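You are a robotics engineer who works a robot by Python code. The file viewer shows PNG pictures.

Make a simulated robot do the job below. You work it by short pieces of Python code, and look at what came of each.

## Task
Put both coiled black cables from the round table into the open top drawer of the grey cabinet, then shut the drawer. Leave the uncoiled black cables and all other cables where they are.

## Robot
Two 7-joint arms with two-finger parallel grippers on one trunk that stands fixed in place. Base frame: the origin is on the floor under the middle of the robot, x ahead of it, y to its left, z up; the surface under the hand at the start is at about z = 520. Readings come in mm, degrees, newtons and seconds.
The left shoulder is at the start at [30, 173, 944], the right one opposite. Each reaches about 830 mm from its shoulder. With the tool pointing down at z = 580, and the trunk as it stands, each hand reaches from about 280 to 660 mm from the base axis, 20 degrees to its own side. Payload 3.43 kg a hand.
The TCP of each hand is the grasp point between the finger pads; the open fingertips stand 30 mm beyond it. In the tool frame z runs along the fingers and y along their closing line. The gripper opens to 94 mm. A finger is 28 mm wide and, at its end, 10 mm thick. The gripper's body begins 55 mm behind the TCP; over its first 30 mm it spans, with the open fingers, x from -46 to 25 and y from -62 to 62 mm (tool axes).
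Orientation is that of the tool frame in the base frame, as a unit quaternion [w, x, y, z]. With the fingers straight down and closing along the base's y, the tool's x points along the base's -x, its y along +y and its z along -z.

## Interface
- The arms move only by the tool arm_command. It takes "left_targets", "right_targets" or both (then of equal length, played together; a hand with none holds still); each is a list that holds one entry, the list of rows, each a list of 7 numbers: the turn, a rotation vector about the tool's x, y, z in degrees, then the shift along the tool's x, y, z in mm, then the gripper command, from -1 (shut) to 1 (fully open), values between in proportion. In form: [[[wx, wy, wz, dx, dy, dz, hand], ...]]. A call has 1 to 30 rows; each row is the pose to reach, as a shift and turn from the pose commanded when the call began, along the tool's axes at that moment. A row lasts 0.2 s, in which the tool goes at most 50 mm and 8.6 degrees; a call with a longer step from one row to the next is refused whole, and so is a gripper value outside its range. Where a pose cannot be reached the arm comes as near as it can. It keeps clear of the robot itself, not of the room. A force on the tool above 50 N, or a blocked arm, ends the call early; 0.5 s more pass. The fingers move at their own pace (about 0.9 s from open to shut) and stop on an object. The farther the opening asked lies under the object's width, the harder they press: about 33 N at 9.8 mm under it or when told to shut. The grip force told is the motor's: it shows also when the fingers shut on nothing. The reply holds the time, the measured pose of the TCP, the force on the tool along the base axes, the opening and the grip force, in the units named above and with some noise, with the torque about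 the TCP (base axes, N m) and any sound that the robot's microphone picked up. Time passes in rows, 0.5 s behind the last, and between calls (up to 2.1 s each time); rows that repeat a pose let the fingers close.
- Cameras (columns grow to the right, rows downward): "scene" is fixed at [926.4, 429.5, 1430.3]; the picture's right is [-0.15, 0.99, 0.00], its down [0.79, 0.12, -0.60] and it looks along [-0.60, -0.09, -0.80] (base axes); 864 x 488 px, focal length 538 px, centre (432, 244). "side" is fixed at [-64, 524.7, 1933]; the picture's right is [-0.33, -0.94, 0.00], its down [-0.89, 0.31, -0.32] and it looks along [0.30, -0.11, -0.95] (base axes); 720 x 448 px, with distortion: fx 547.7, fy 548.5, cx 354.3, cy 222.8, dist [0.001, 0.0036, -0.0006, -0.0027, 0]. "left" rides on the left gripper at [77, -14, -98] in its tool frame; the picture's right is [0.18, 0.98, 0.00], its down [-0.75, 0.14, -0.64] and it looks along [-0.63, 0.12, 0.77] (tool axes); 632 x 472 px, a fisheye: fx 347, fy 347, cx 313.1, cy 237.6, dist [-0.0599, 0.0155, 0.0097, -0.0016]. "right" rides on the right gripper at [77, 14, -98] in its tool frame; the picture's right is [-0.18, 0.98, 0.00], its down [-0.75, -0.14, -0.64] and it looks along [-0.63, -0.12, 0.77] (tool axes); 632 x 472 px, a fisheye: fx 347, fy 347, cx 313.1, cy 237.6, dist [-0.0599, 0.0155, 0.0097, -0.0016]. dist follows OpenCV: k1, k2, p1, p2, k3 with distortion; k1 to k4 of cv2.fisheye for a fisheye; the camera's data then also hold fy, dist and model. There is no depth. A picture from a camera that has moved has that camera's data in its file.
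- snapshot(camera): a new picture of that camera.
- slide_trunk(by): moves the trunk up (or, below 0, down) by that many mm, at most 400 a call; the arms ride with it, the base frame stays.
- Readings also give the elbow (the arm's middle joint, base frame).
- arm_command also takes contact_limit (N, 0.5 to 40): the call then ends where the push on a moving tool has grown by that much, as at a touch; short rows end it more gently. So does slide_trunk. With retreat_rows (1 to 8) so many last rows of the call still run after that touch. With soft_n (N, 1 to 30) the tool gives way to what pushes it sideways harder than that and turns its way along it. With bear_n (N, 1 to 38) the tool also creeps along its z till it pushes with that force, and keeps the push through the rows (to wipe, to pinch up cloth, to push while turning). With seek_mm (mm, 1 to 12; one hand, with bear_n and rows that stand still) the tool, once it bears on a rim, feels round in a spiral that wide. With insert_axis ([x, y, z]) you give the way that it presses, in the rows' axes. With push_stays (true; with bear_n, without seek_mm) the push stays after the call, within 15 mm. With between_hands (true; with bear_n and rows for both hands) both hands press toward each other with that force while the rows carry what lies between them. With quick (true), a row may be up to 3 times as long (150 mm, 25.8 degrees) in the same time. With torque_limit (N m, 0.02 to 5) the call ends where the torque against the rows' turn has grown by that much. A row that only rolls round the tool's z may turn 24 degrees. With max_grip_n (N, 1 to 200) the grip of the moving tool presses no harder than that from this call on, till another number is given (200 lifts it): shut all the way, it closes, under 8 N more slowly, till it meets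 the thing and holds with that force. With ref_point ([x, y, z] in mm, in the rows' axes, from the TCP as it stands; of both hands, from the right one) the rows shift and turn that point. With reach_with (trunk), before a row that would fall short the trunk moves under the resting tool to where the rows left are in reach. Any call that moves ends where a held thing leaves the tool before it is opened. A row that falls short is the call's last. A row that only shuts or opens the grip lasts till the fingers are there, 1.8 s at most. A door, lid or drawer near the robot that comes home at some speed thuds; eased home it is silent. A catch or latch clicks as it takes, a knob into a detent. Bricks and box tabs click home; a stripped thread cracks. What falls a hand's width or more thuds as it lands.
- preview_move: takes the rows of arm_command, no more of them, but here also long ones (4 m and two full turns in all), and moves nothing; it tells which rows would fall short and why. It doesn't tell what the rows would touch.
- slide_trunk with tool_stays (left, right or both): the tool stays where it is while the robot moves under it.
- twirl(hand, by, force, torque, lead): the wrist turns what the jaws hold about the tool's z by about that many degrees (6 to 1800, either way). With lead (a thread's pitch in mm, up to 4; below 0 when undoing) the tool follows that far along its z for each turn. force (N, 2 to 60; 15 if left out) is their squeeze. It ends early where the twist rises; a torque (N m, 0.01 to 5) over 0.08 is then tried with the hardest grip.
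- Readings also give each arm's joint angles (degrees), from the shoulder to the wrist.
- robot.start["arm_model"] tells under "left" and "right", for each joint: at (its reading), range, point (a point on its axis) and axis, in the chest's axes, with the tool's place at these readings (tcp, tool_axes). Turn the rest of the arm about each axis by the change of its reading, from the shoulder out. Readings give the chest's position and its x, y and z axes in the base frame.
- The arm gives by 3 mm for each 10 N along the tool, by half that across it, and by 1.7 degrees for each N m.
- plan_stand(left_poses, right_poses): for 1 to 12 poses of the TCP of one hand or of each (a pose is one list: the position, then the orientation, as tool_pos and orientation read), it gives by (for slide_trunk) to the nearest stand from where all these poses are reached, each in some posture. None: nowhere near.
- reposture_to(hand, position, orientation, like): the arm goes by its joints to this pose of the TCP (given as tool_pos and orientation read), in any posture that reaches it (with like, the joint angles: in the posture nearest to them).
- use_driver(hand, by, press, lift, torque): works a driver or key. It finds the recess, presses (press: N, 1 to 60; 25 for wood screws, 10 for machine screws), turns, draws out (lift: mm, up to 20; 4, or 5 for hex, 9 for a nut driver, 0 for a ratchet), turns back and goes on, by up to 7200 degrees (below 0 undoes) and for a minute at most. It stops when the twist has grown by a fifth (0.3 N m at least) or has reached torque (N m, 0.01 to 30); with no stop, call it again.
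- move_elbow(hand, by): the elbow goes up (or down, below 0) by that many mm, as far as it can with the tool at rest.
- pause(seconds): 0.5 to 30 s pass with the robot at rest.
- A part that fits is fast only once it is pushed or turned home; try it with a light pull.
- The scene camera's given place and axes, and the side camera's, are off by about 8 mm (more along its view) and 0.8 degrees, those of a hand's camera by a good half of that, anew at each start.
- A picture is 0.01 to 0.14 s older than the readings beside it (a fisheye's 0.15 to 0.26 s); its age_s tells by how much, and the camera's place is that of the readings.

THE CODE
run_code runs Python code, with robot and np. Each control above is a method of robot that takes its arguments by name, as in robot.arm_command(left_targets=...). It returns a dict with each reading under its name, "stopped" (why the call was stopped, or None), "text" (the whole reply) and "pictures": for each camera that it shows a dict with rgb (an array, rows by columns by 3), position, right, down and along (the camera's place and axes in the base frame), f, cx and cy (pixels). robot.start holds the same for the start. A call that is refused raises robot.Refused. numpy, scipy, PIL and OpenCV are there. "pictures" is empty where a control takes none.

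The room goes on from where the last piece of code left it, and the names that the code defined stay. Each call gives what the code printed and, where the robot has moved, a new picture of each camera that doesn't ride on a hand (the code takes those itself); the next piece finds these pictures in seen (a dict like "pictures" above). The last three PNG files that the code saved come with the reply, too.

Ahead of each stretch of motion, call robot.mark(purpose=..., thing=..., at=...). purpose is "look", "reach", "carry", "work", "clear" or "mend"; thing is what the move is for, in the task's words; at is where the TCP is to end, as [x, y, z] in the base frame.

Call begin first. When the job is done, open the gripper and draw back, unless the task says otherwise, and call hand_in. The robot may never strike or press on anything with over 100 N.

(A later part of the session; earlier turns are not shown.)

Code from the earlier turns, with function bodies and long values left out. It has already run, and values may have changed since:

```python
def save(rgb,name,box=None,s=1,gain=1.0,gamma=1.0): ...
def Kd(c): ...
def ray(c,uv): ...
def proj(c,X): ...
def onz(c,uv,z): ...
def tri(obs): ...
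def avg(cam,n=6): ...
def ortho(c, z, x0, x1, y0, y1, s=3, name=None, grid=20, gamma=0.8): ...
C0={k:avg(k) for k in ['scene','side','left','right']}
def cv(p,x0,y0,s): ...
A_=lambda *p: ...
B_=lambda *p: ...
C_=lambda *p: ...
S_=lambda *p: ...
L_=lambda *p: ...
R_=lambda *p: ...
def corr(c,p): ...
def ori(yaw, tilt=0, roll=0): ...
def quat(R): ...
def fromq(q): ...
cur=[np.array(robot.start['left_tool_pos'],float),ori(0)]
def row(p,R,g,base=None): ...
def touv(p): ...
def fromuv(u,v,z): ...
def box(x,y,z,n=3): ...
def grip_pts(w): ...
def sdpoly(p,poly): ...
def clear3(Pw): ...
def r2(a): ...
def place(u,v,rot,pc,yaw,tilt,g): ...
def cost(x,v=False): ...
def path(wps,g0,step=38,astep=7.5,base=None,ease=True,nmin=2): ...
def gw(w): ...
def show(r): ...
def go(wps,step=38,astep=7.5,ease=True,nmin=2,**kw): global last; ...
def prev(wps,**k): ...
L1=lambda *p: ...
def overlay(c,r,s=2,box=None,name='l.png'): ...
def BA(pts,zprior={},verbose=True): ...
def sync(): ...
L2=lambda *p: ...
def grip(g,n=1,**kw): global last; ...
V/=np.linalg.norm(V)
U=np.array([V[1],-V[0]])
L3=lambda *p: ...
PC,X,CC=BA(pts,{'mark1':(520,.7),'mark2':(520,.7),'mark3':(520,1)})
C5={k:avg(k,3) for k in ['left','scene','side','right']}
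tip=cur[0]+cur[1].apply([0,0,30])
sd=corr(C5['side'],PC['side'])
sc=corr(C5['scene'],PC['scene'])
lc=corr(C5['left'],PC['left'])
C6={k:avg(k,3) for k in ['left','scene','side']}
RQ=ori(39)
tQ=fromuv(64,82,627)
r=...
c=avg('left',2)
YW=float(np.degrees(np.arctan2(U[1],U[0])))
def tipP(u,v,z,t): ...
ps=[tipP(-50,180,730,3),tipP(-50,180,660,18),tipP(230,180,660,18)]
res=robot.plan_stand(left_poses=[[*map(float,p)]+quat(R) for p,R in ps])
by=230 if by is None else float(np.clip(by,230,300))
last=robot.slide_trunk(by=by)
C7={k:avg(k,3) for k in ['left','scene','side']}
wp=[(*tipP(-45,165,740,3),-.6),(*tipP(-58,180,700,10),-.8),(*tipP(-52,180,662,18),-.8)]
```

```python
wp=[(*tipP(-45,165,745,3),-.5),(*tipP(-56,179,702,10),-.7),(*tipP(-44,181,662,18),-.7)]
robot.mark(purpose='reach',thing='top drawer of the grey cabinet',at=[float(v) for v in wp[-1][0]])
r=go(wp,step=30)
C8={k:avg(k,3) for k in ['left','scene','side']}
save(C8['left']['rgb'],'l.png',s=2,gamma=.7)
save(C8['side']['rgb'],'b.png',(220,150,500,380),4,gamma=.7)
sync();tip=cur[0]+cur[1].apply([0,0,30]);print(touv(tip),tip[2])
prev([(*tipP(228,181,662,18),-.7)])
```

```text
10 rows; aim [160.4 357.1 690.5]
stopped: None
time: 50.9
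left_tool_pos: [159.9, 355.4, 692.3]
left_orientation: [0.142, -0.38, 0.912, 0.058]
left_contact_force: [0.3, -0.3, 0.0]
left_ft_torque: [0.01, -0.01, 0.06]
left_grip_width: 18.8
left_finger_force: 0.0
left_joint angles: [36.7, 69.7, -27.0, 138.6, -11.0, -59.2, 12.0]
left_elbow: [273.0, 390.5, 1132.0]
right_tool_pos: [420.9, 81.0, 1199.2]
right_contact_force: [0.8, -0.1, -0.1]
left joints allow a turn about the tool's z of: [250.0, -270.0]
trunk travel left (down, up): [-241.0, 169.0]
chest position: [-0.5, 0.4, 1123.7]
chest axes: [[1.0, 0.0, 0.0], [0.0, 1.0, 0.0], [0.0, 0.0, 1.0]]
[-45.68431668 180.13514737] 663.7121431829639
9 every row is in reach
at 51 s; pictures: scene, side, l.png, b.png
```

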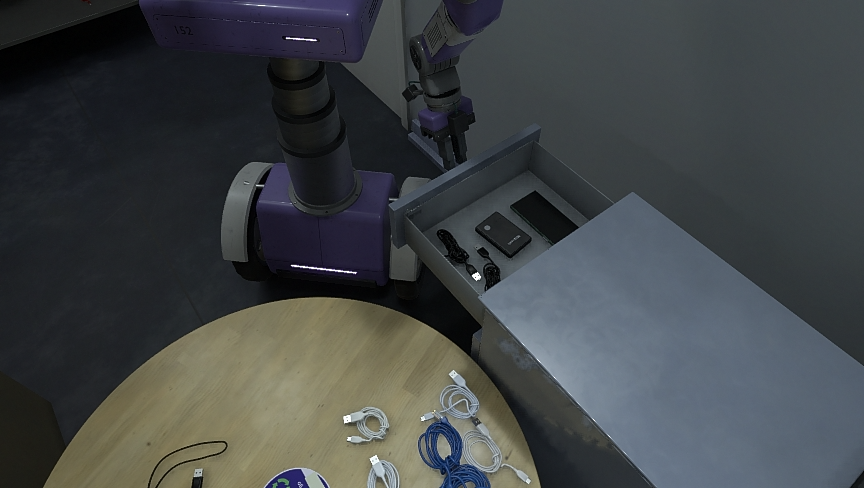

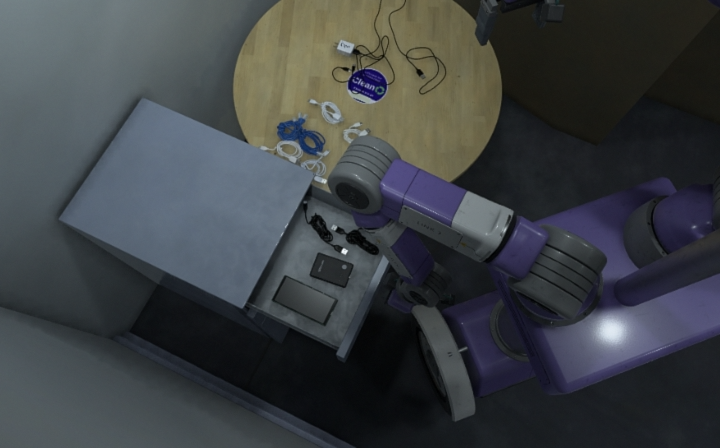

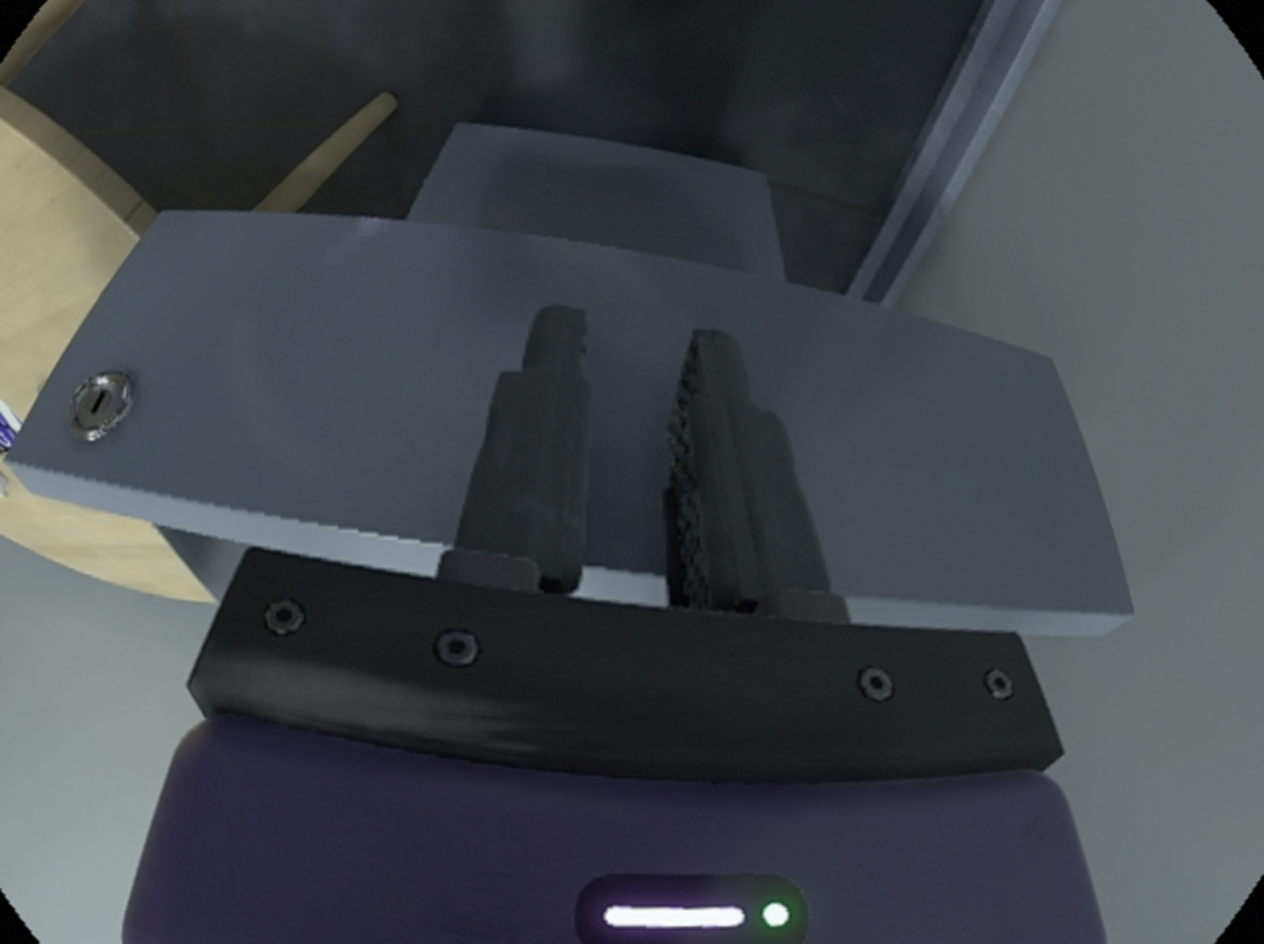

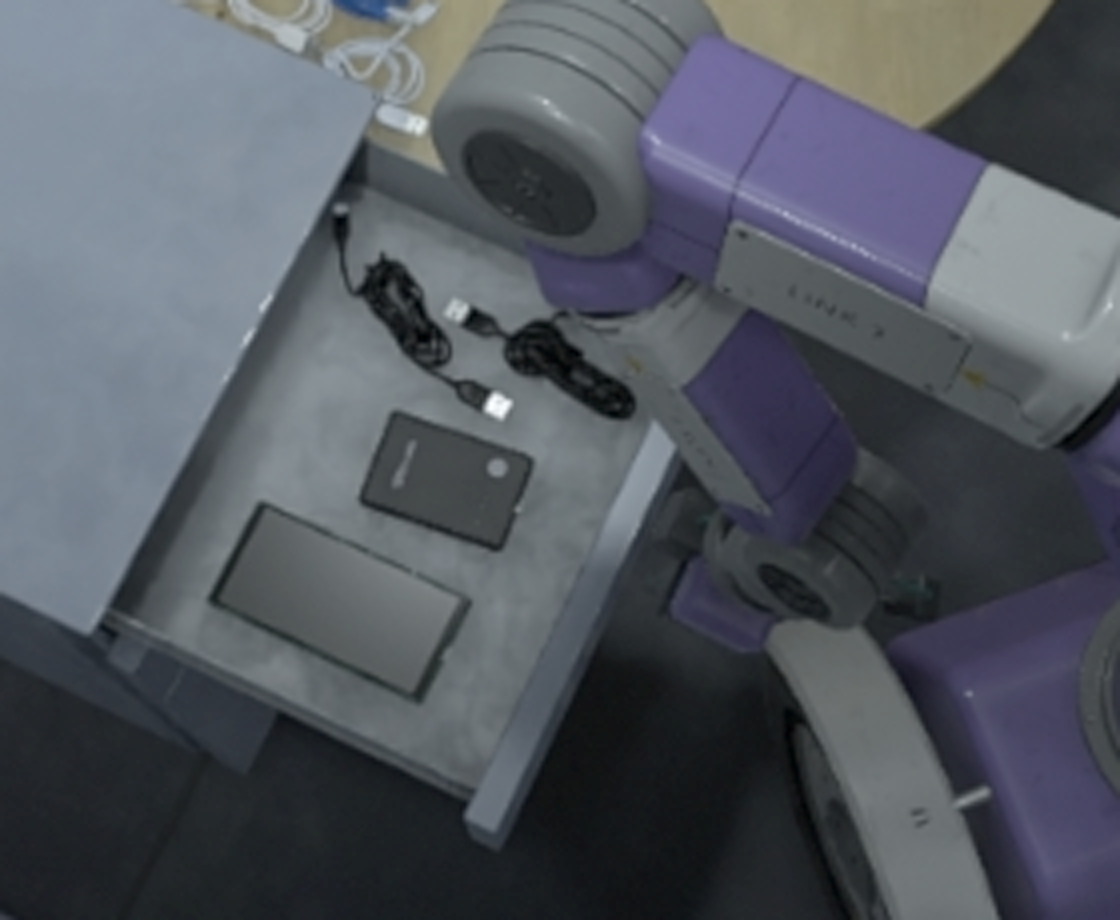

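```python
robot.mark(purpose='work',thing='top drawer of the grey cabinet',at=[float(v) for v in tipP(221,180,663,18)[0]])
us=[-41,-36,-31,-25,-17,-7]+list(np.linspace(5,173,15))+[184,193,200,205]
last=robot.arm_command(left_targets=[[row(*tipP(u,180,663,18),-.7) for u in us]]);show(last)
sync();tip=cur[0]+cur[1].apply([0,0,30]);print(touv(tip),tip[2])
C9={k:avg(k,3) for k in ['left','scene','side']}
save(C9['left']['rgb'],'l.png',s=1.5,gamma=.7)
save(C9['side']['rgb'],'b.png',(200,140,400,360),4,gamma=.7)
```

```text
stopped: None
time: 56.3
left_tool_pos: [337.0, 534.1, 690.9]
left_orientation: [0.143, -0.378, 0.913, 0.06]
left_contact_force: [0.0, -1.0, 0.3]
left_ft_torque: [-0.04, 0.02, 0.0]
left_grip_width: 12.7
left_finger_force: 0.1
left_joint angles: [43.1, 60.6, -16.8, 94.1, -22.7, -7.6, 19.0]
left_elbow: [241.8, 415.6, 1170.1]
right_tool_pos: [420.8, 80.9, 1199.2]
right_contact_force: [-0.8, -0.1, -0.1]
left joints allow a turn about the tool's z of: [290.0, -320.0]
trunk travel left (down, up): [-241.0, 169.0]
chest position: [-0.6, 0.4, 1123.7]
chest axes: [[1.0, 0.0, 0.0001], [0.0, 1.0, 0.0], [-0.0001, 0.0, 1.0]]
[205.99884327 181.19038511] 662.3422160075642
at 56 s; pictures: scene, side, l.png, b.png
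```

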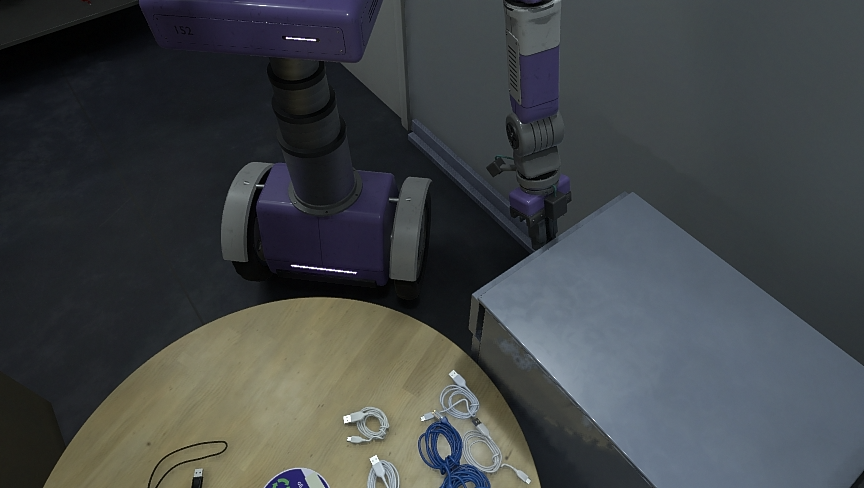

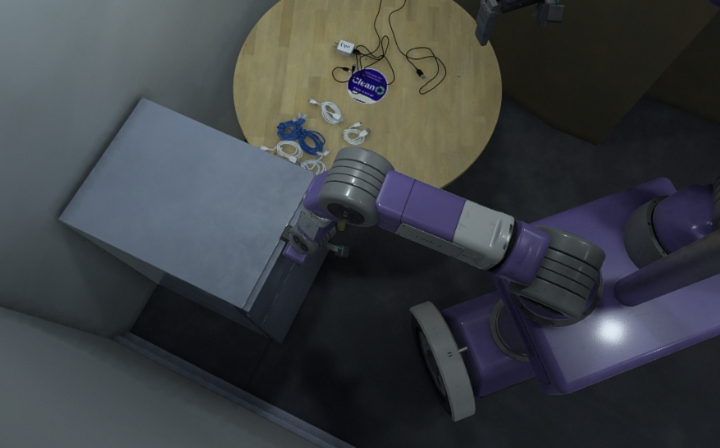

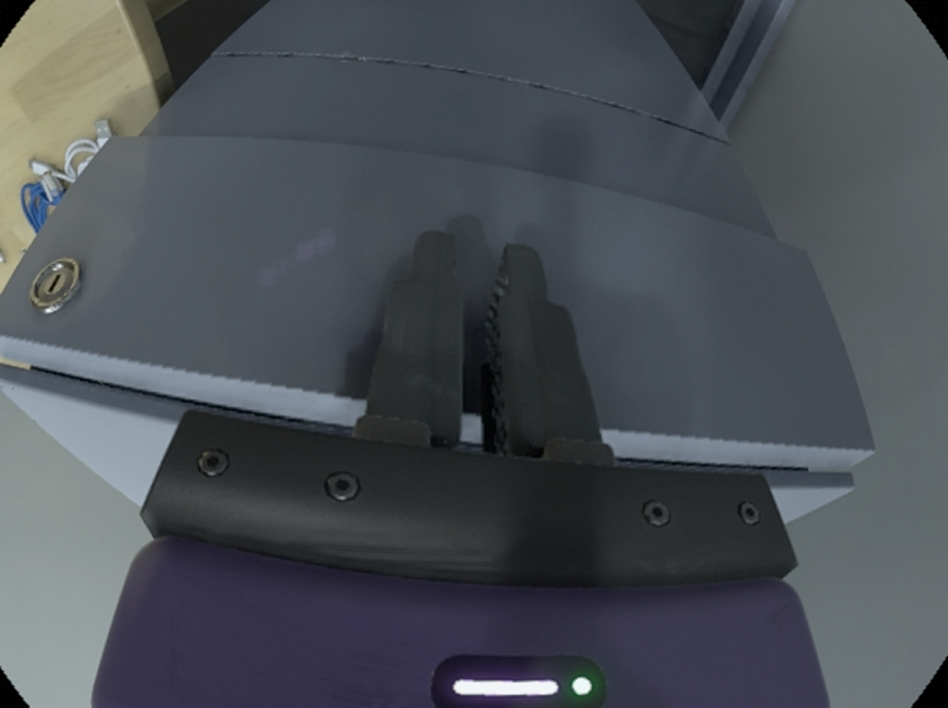

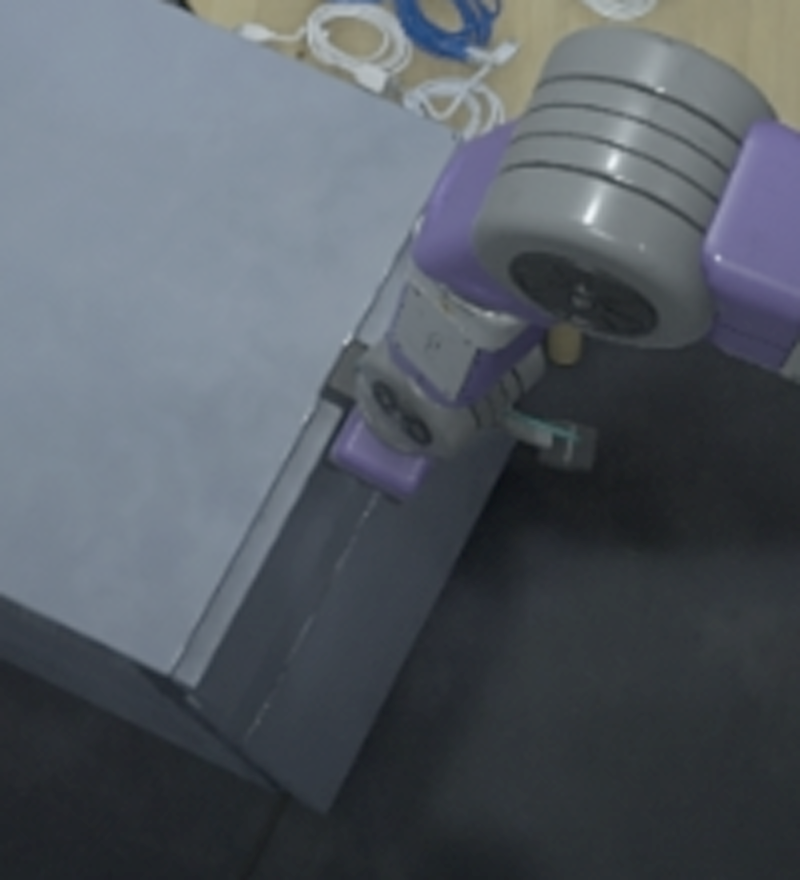

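```python
us=[209,212,214.5,217,219,220.5,222,223.5,225,226.5,228,229.5]
last=robot.arm_command(left_targets=[[row(*tipP(u,181,662.5,18),-.7) for u in us]],contact_limit=12);show(last)
sync();tip=cur[0]+cur[1].apply([0,0,30]);print(touv(tip),tip[2])
C9={k:avg(k,3) for k in ['left','scene','side']}
save(C9['left']['rgb'],'l.png',s=1.5,gamma=.7)
save(C9['side']['rgb'],'b.png',(200,140,400,360),4,gamma=.7)
save(C9['scene']['rgb'],'a.png',(440,160,660,390),4,gamma=.7)
```

```text
stopped: stopped in row 11 (left hand): the force on the tool changed by as much as was asked; the commanded pose now lies on the row's line, as far along as the tool got
time: 59.0
left_tool_pos: [346.7, 542.9, 691.1]
left_orientation: [0.143, -0.378, 0.913, 0.057]
left_contact_force: [-2.2, -1.5, 0.2]
left_ft_torque: [-0.06, 0.08, -0.01]
left_grip_width: 12.8
left_finger_force: 0.2
left_joint angles: [44.5, 60.9, -14.7, 90.8, -23.5, -4.5, 18.8]
left_elbow: [233.3, 420.0, 1168.3]
right_tool_pos: [420.6, 80.6, 1199.3]
right_contact_force: [-0.7, -0.5, -0.6]
left joints allow a turn about the tool's z of: [290.0, -320.0]
trunk travel left (down, up): [-240.0, 170.0]
chest position: [-0.7, 0.1, 1123.7]
chest axes: [[1.0, 0.0, 0.0002], [0.0, 1.0, 0.0003], [-0.0002, -0.0003, 1.0]]
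heard: click
stopped in row 11 (left hand): the force on the tool changed by as much as was asked; the commanded pose now lies on the row's line, as far along as the tool got
[219.01500452 180.38234424] 662.5216653285354
at 59 s; pictures: scene, side, l.png, b.png, a.png
```

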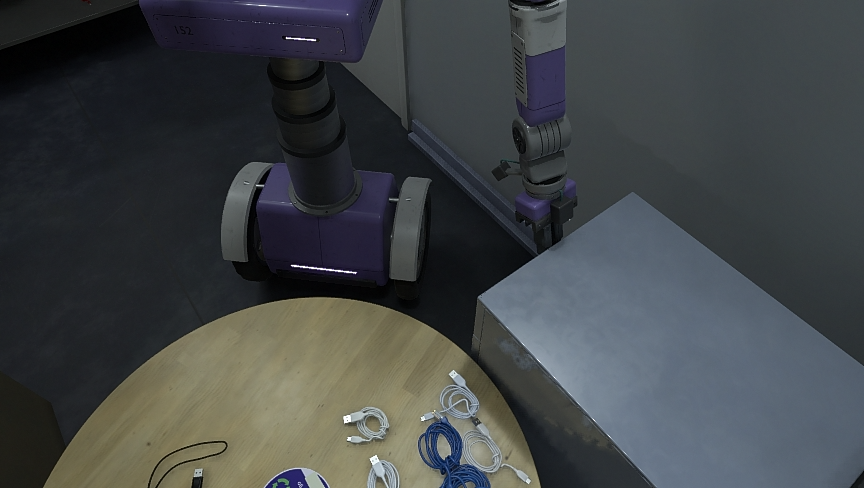

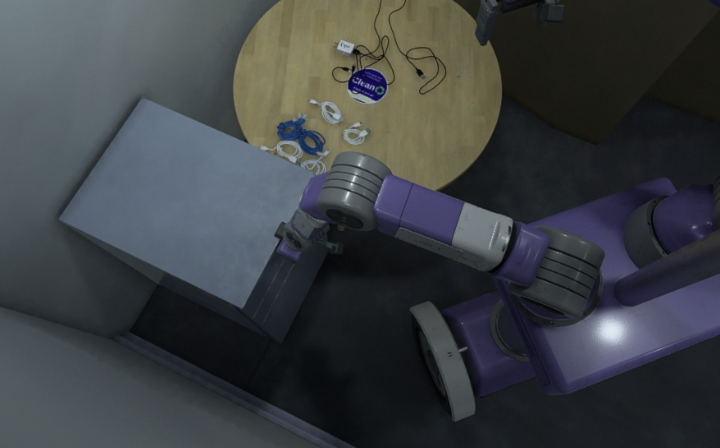

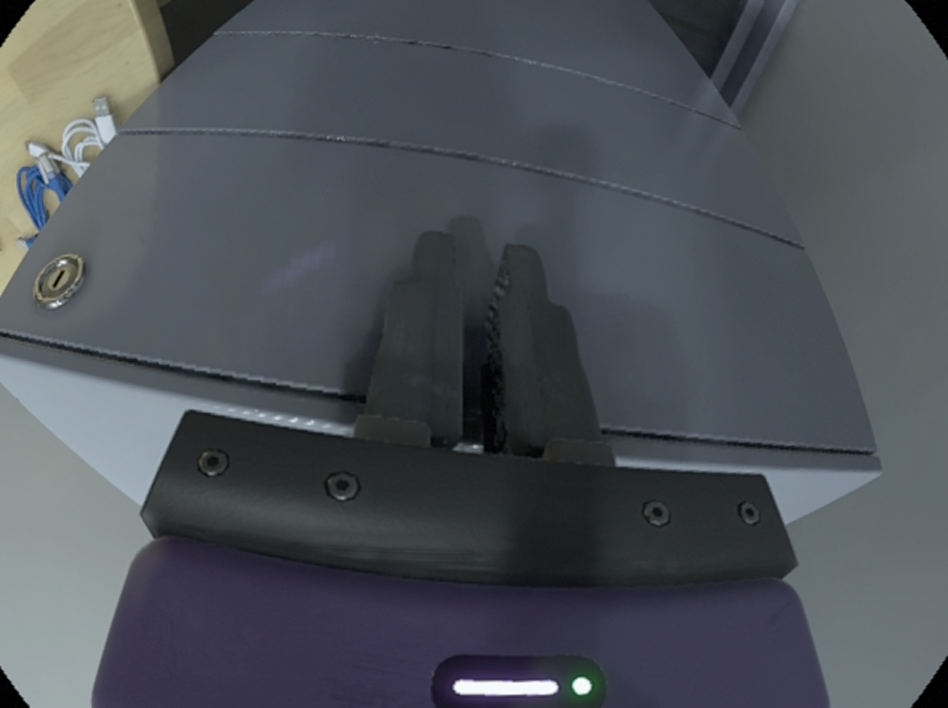

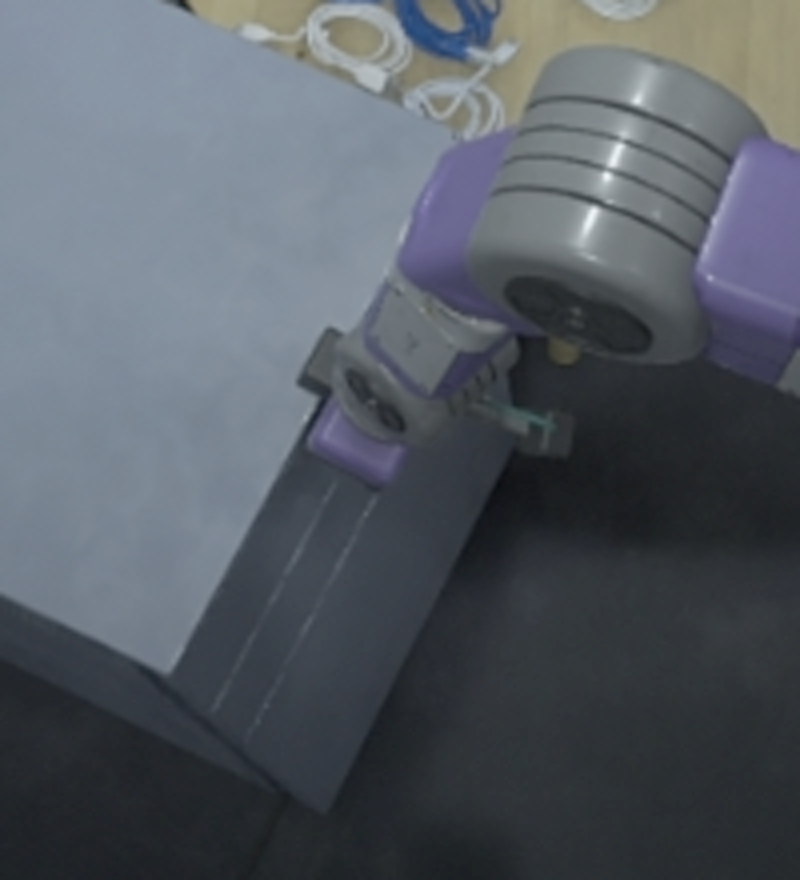

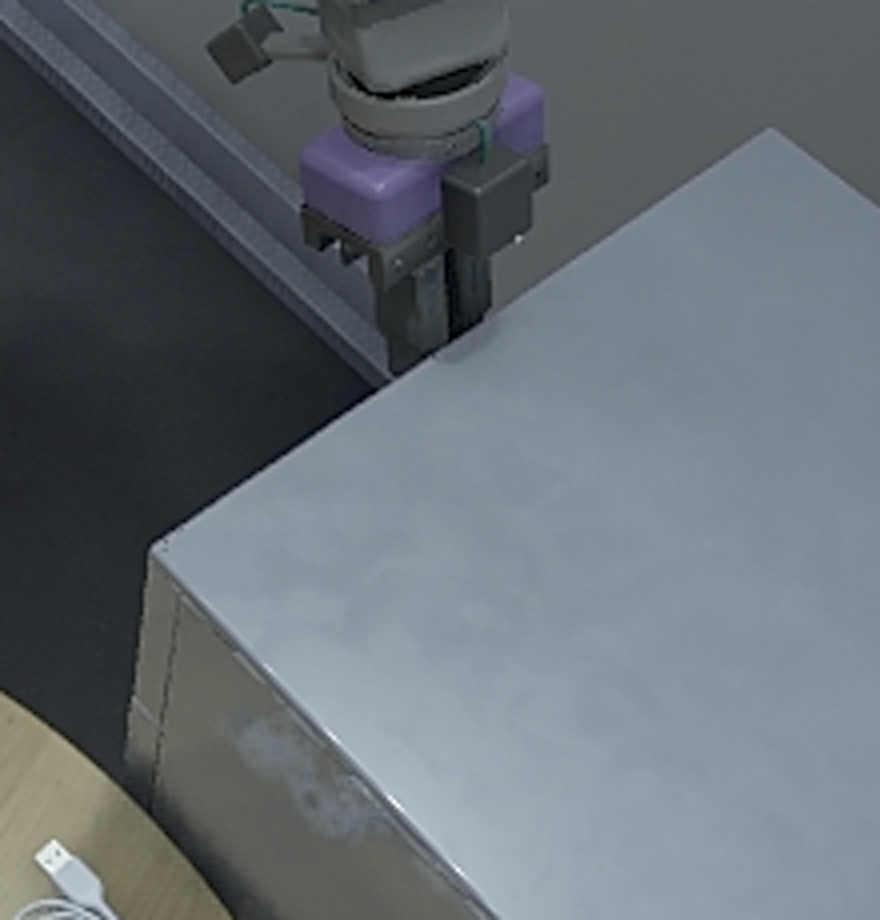

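```python
wp=[(*tipP(190,181,668,18),-.7),(*tipP(110,181,770,14),1)]
robot.mark(purpose='clear',thing='top drawer of the grey cabinet',at=[float(v) for v in wp[-1][0]])
r=go(wp,step=26)
CF={k:avg(k,4) for k in ['left','scene','side','right']}
save(CF['left']['rgb'],'l.png',s=1.5,gamma=.7)
save(np.hstack([C0['scene']['rgb'][270:,130:560],CF['scene']['rgb'][270:,130:560]]),'a.png',s=2,gamma=.7)
save(CF['right']['rgb'],'r.png',s=2,gamma=.7)
```

```text
8 rows; aim [270.6 467.4 799.1]
stopped: None
time: 61.1
left_tool_pos: [271.4, 465.7, 799.6]
left_orientation: [0.118, -0.38, 0.916, 0.05]
left_contact_force: [0.0, -0.4, 0.1]
left_ft_torque: [-0.01, 0.02, -0.01]
left_grip_width: 94.0
left_finger_force: 0.1
left_joint angles: [32.2, 39.1, -25.7, 125.2, -20.0, -12.7, 15.5]
left_elbow: [215.8, 378.7, 1293.1]
right_tool_pos: [421.0, 81.0, 1199.0]
right_contact_force: [-0.6, -0.7, -0.1]
left joints allow a turn about the tool's z of: [280.0, -310.0]
trunk travel left (down, up): [-240.0, 170.0]
chest position: [-0.4, 0.4, 1123.7]
chest axes: [[1.0, 0.0, -0.0001], [0.0, 1.0, 0.0], [0.0001, 0.0, 1.0]]
at 61 s; pictures: scene, side, l.png, a.png, r.png
```

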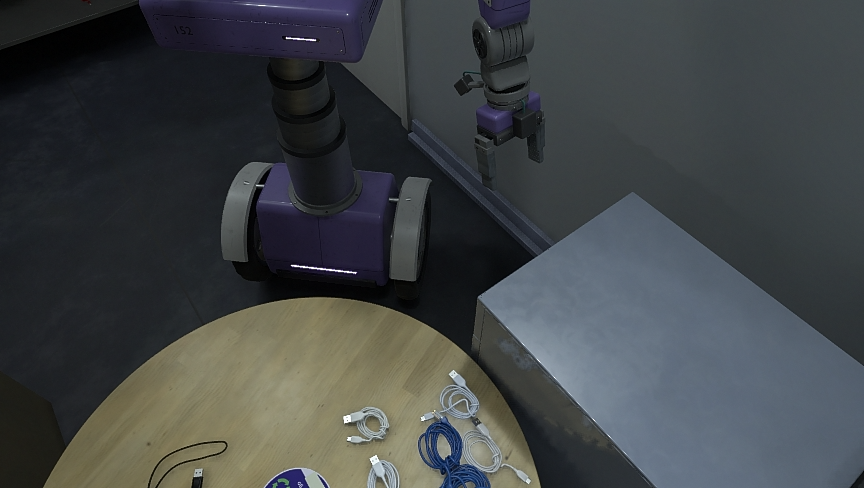

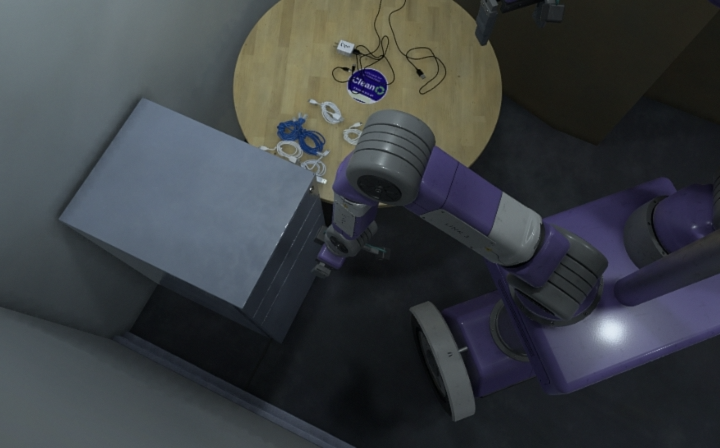

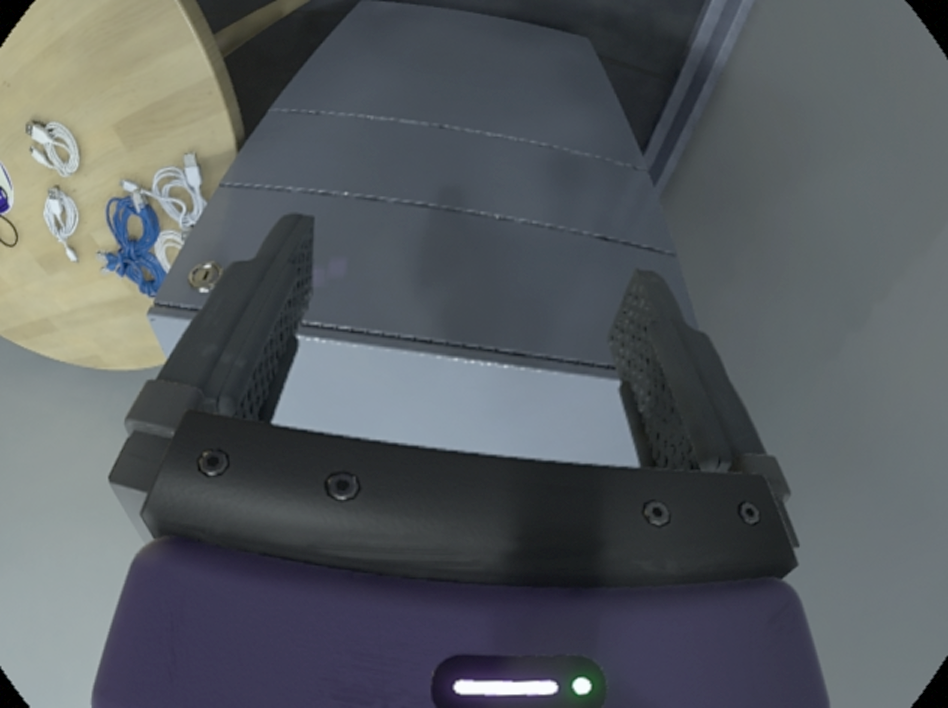

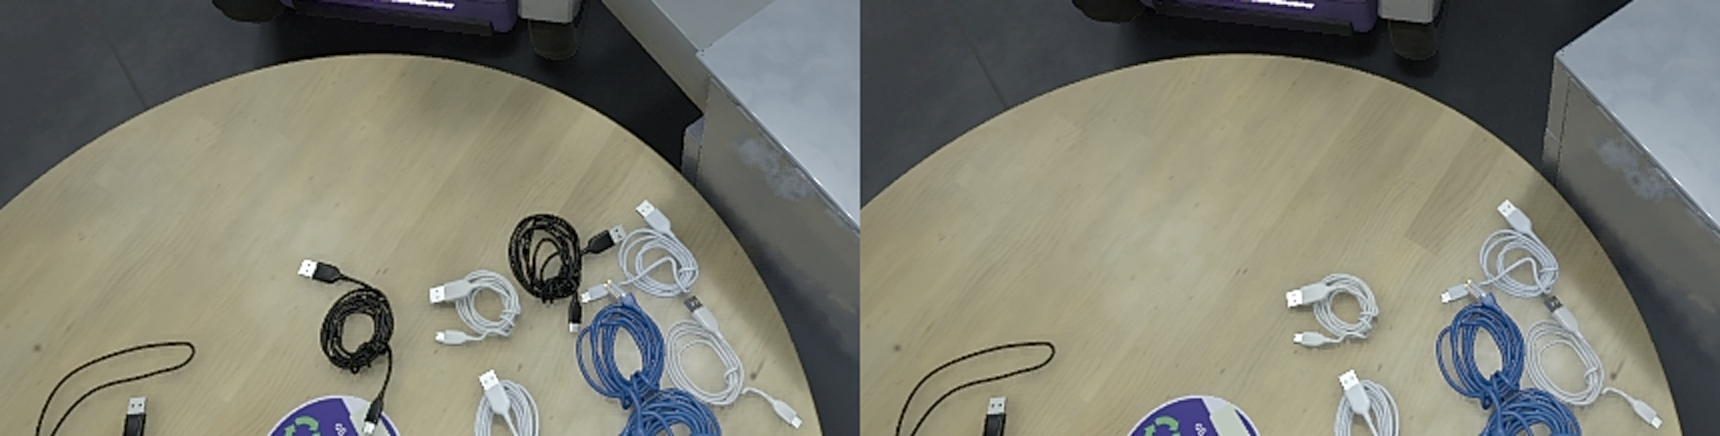

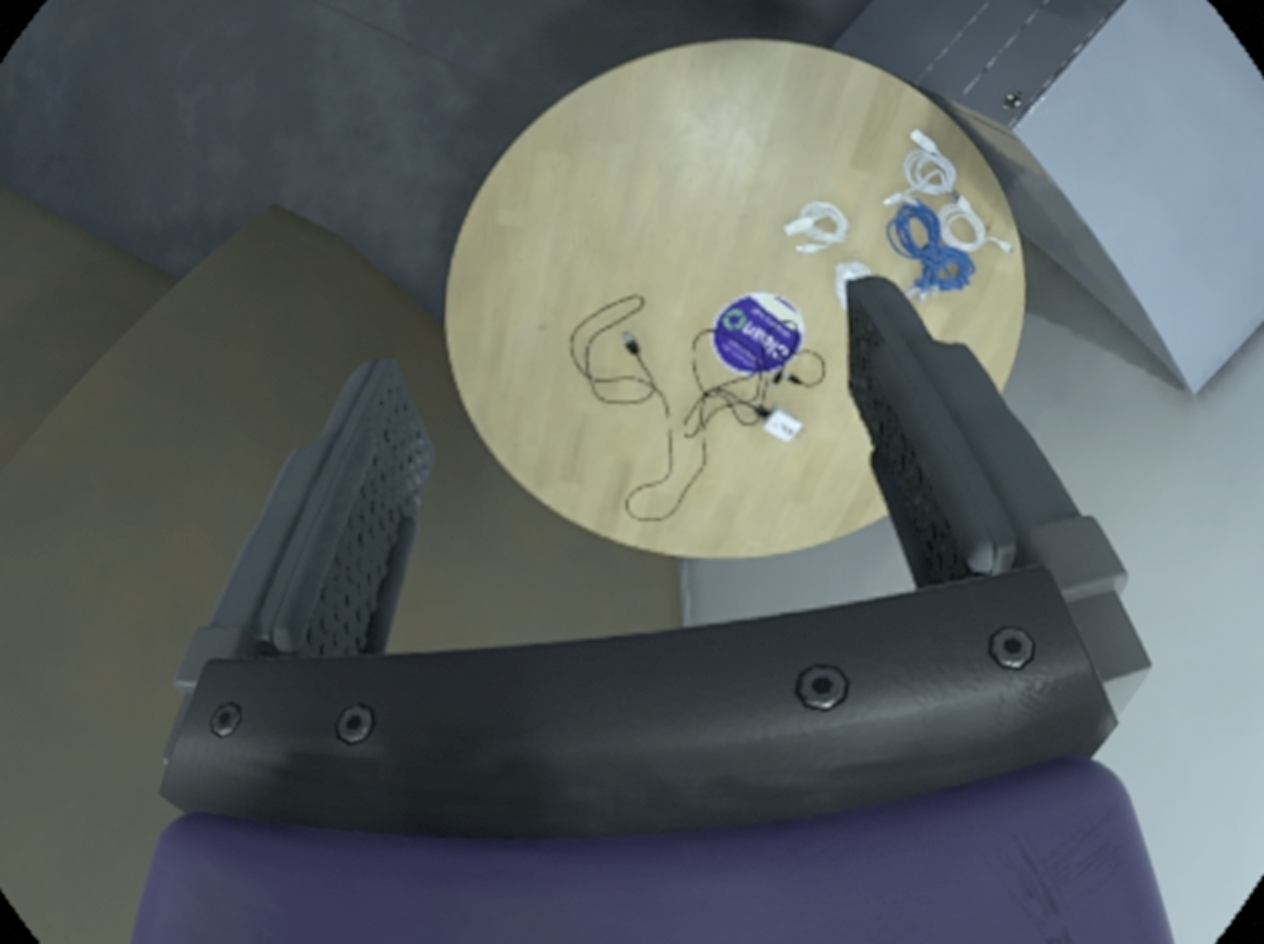

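Request:
hand_in()

```text
Handed in.
```

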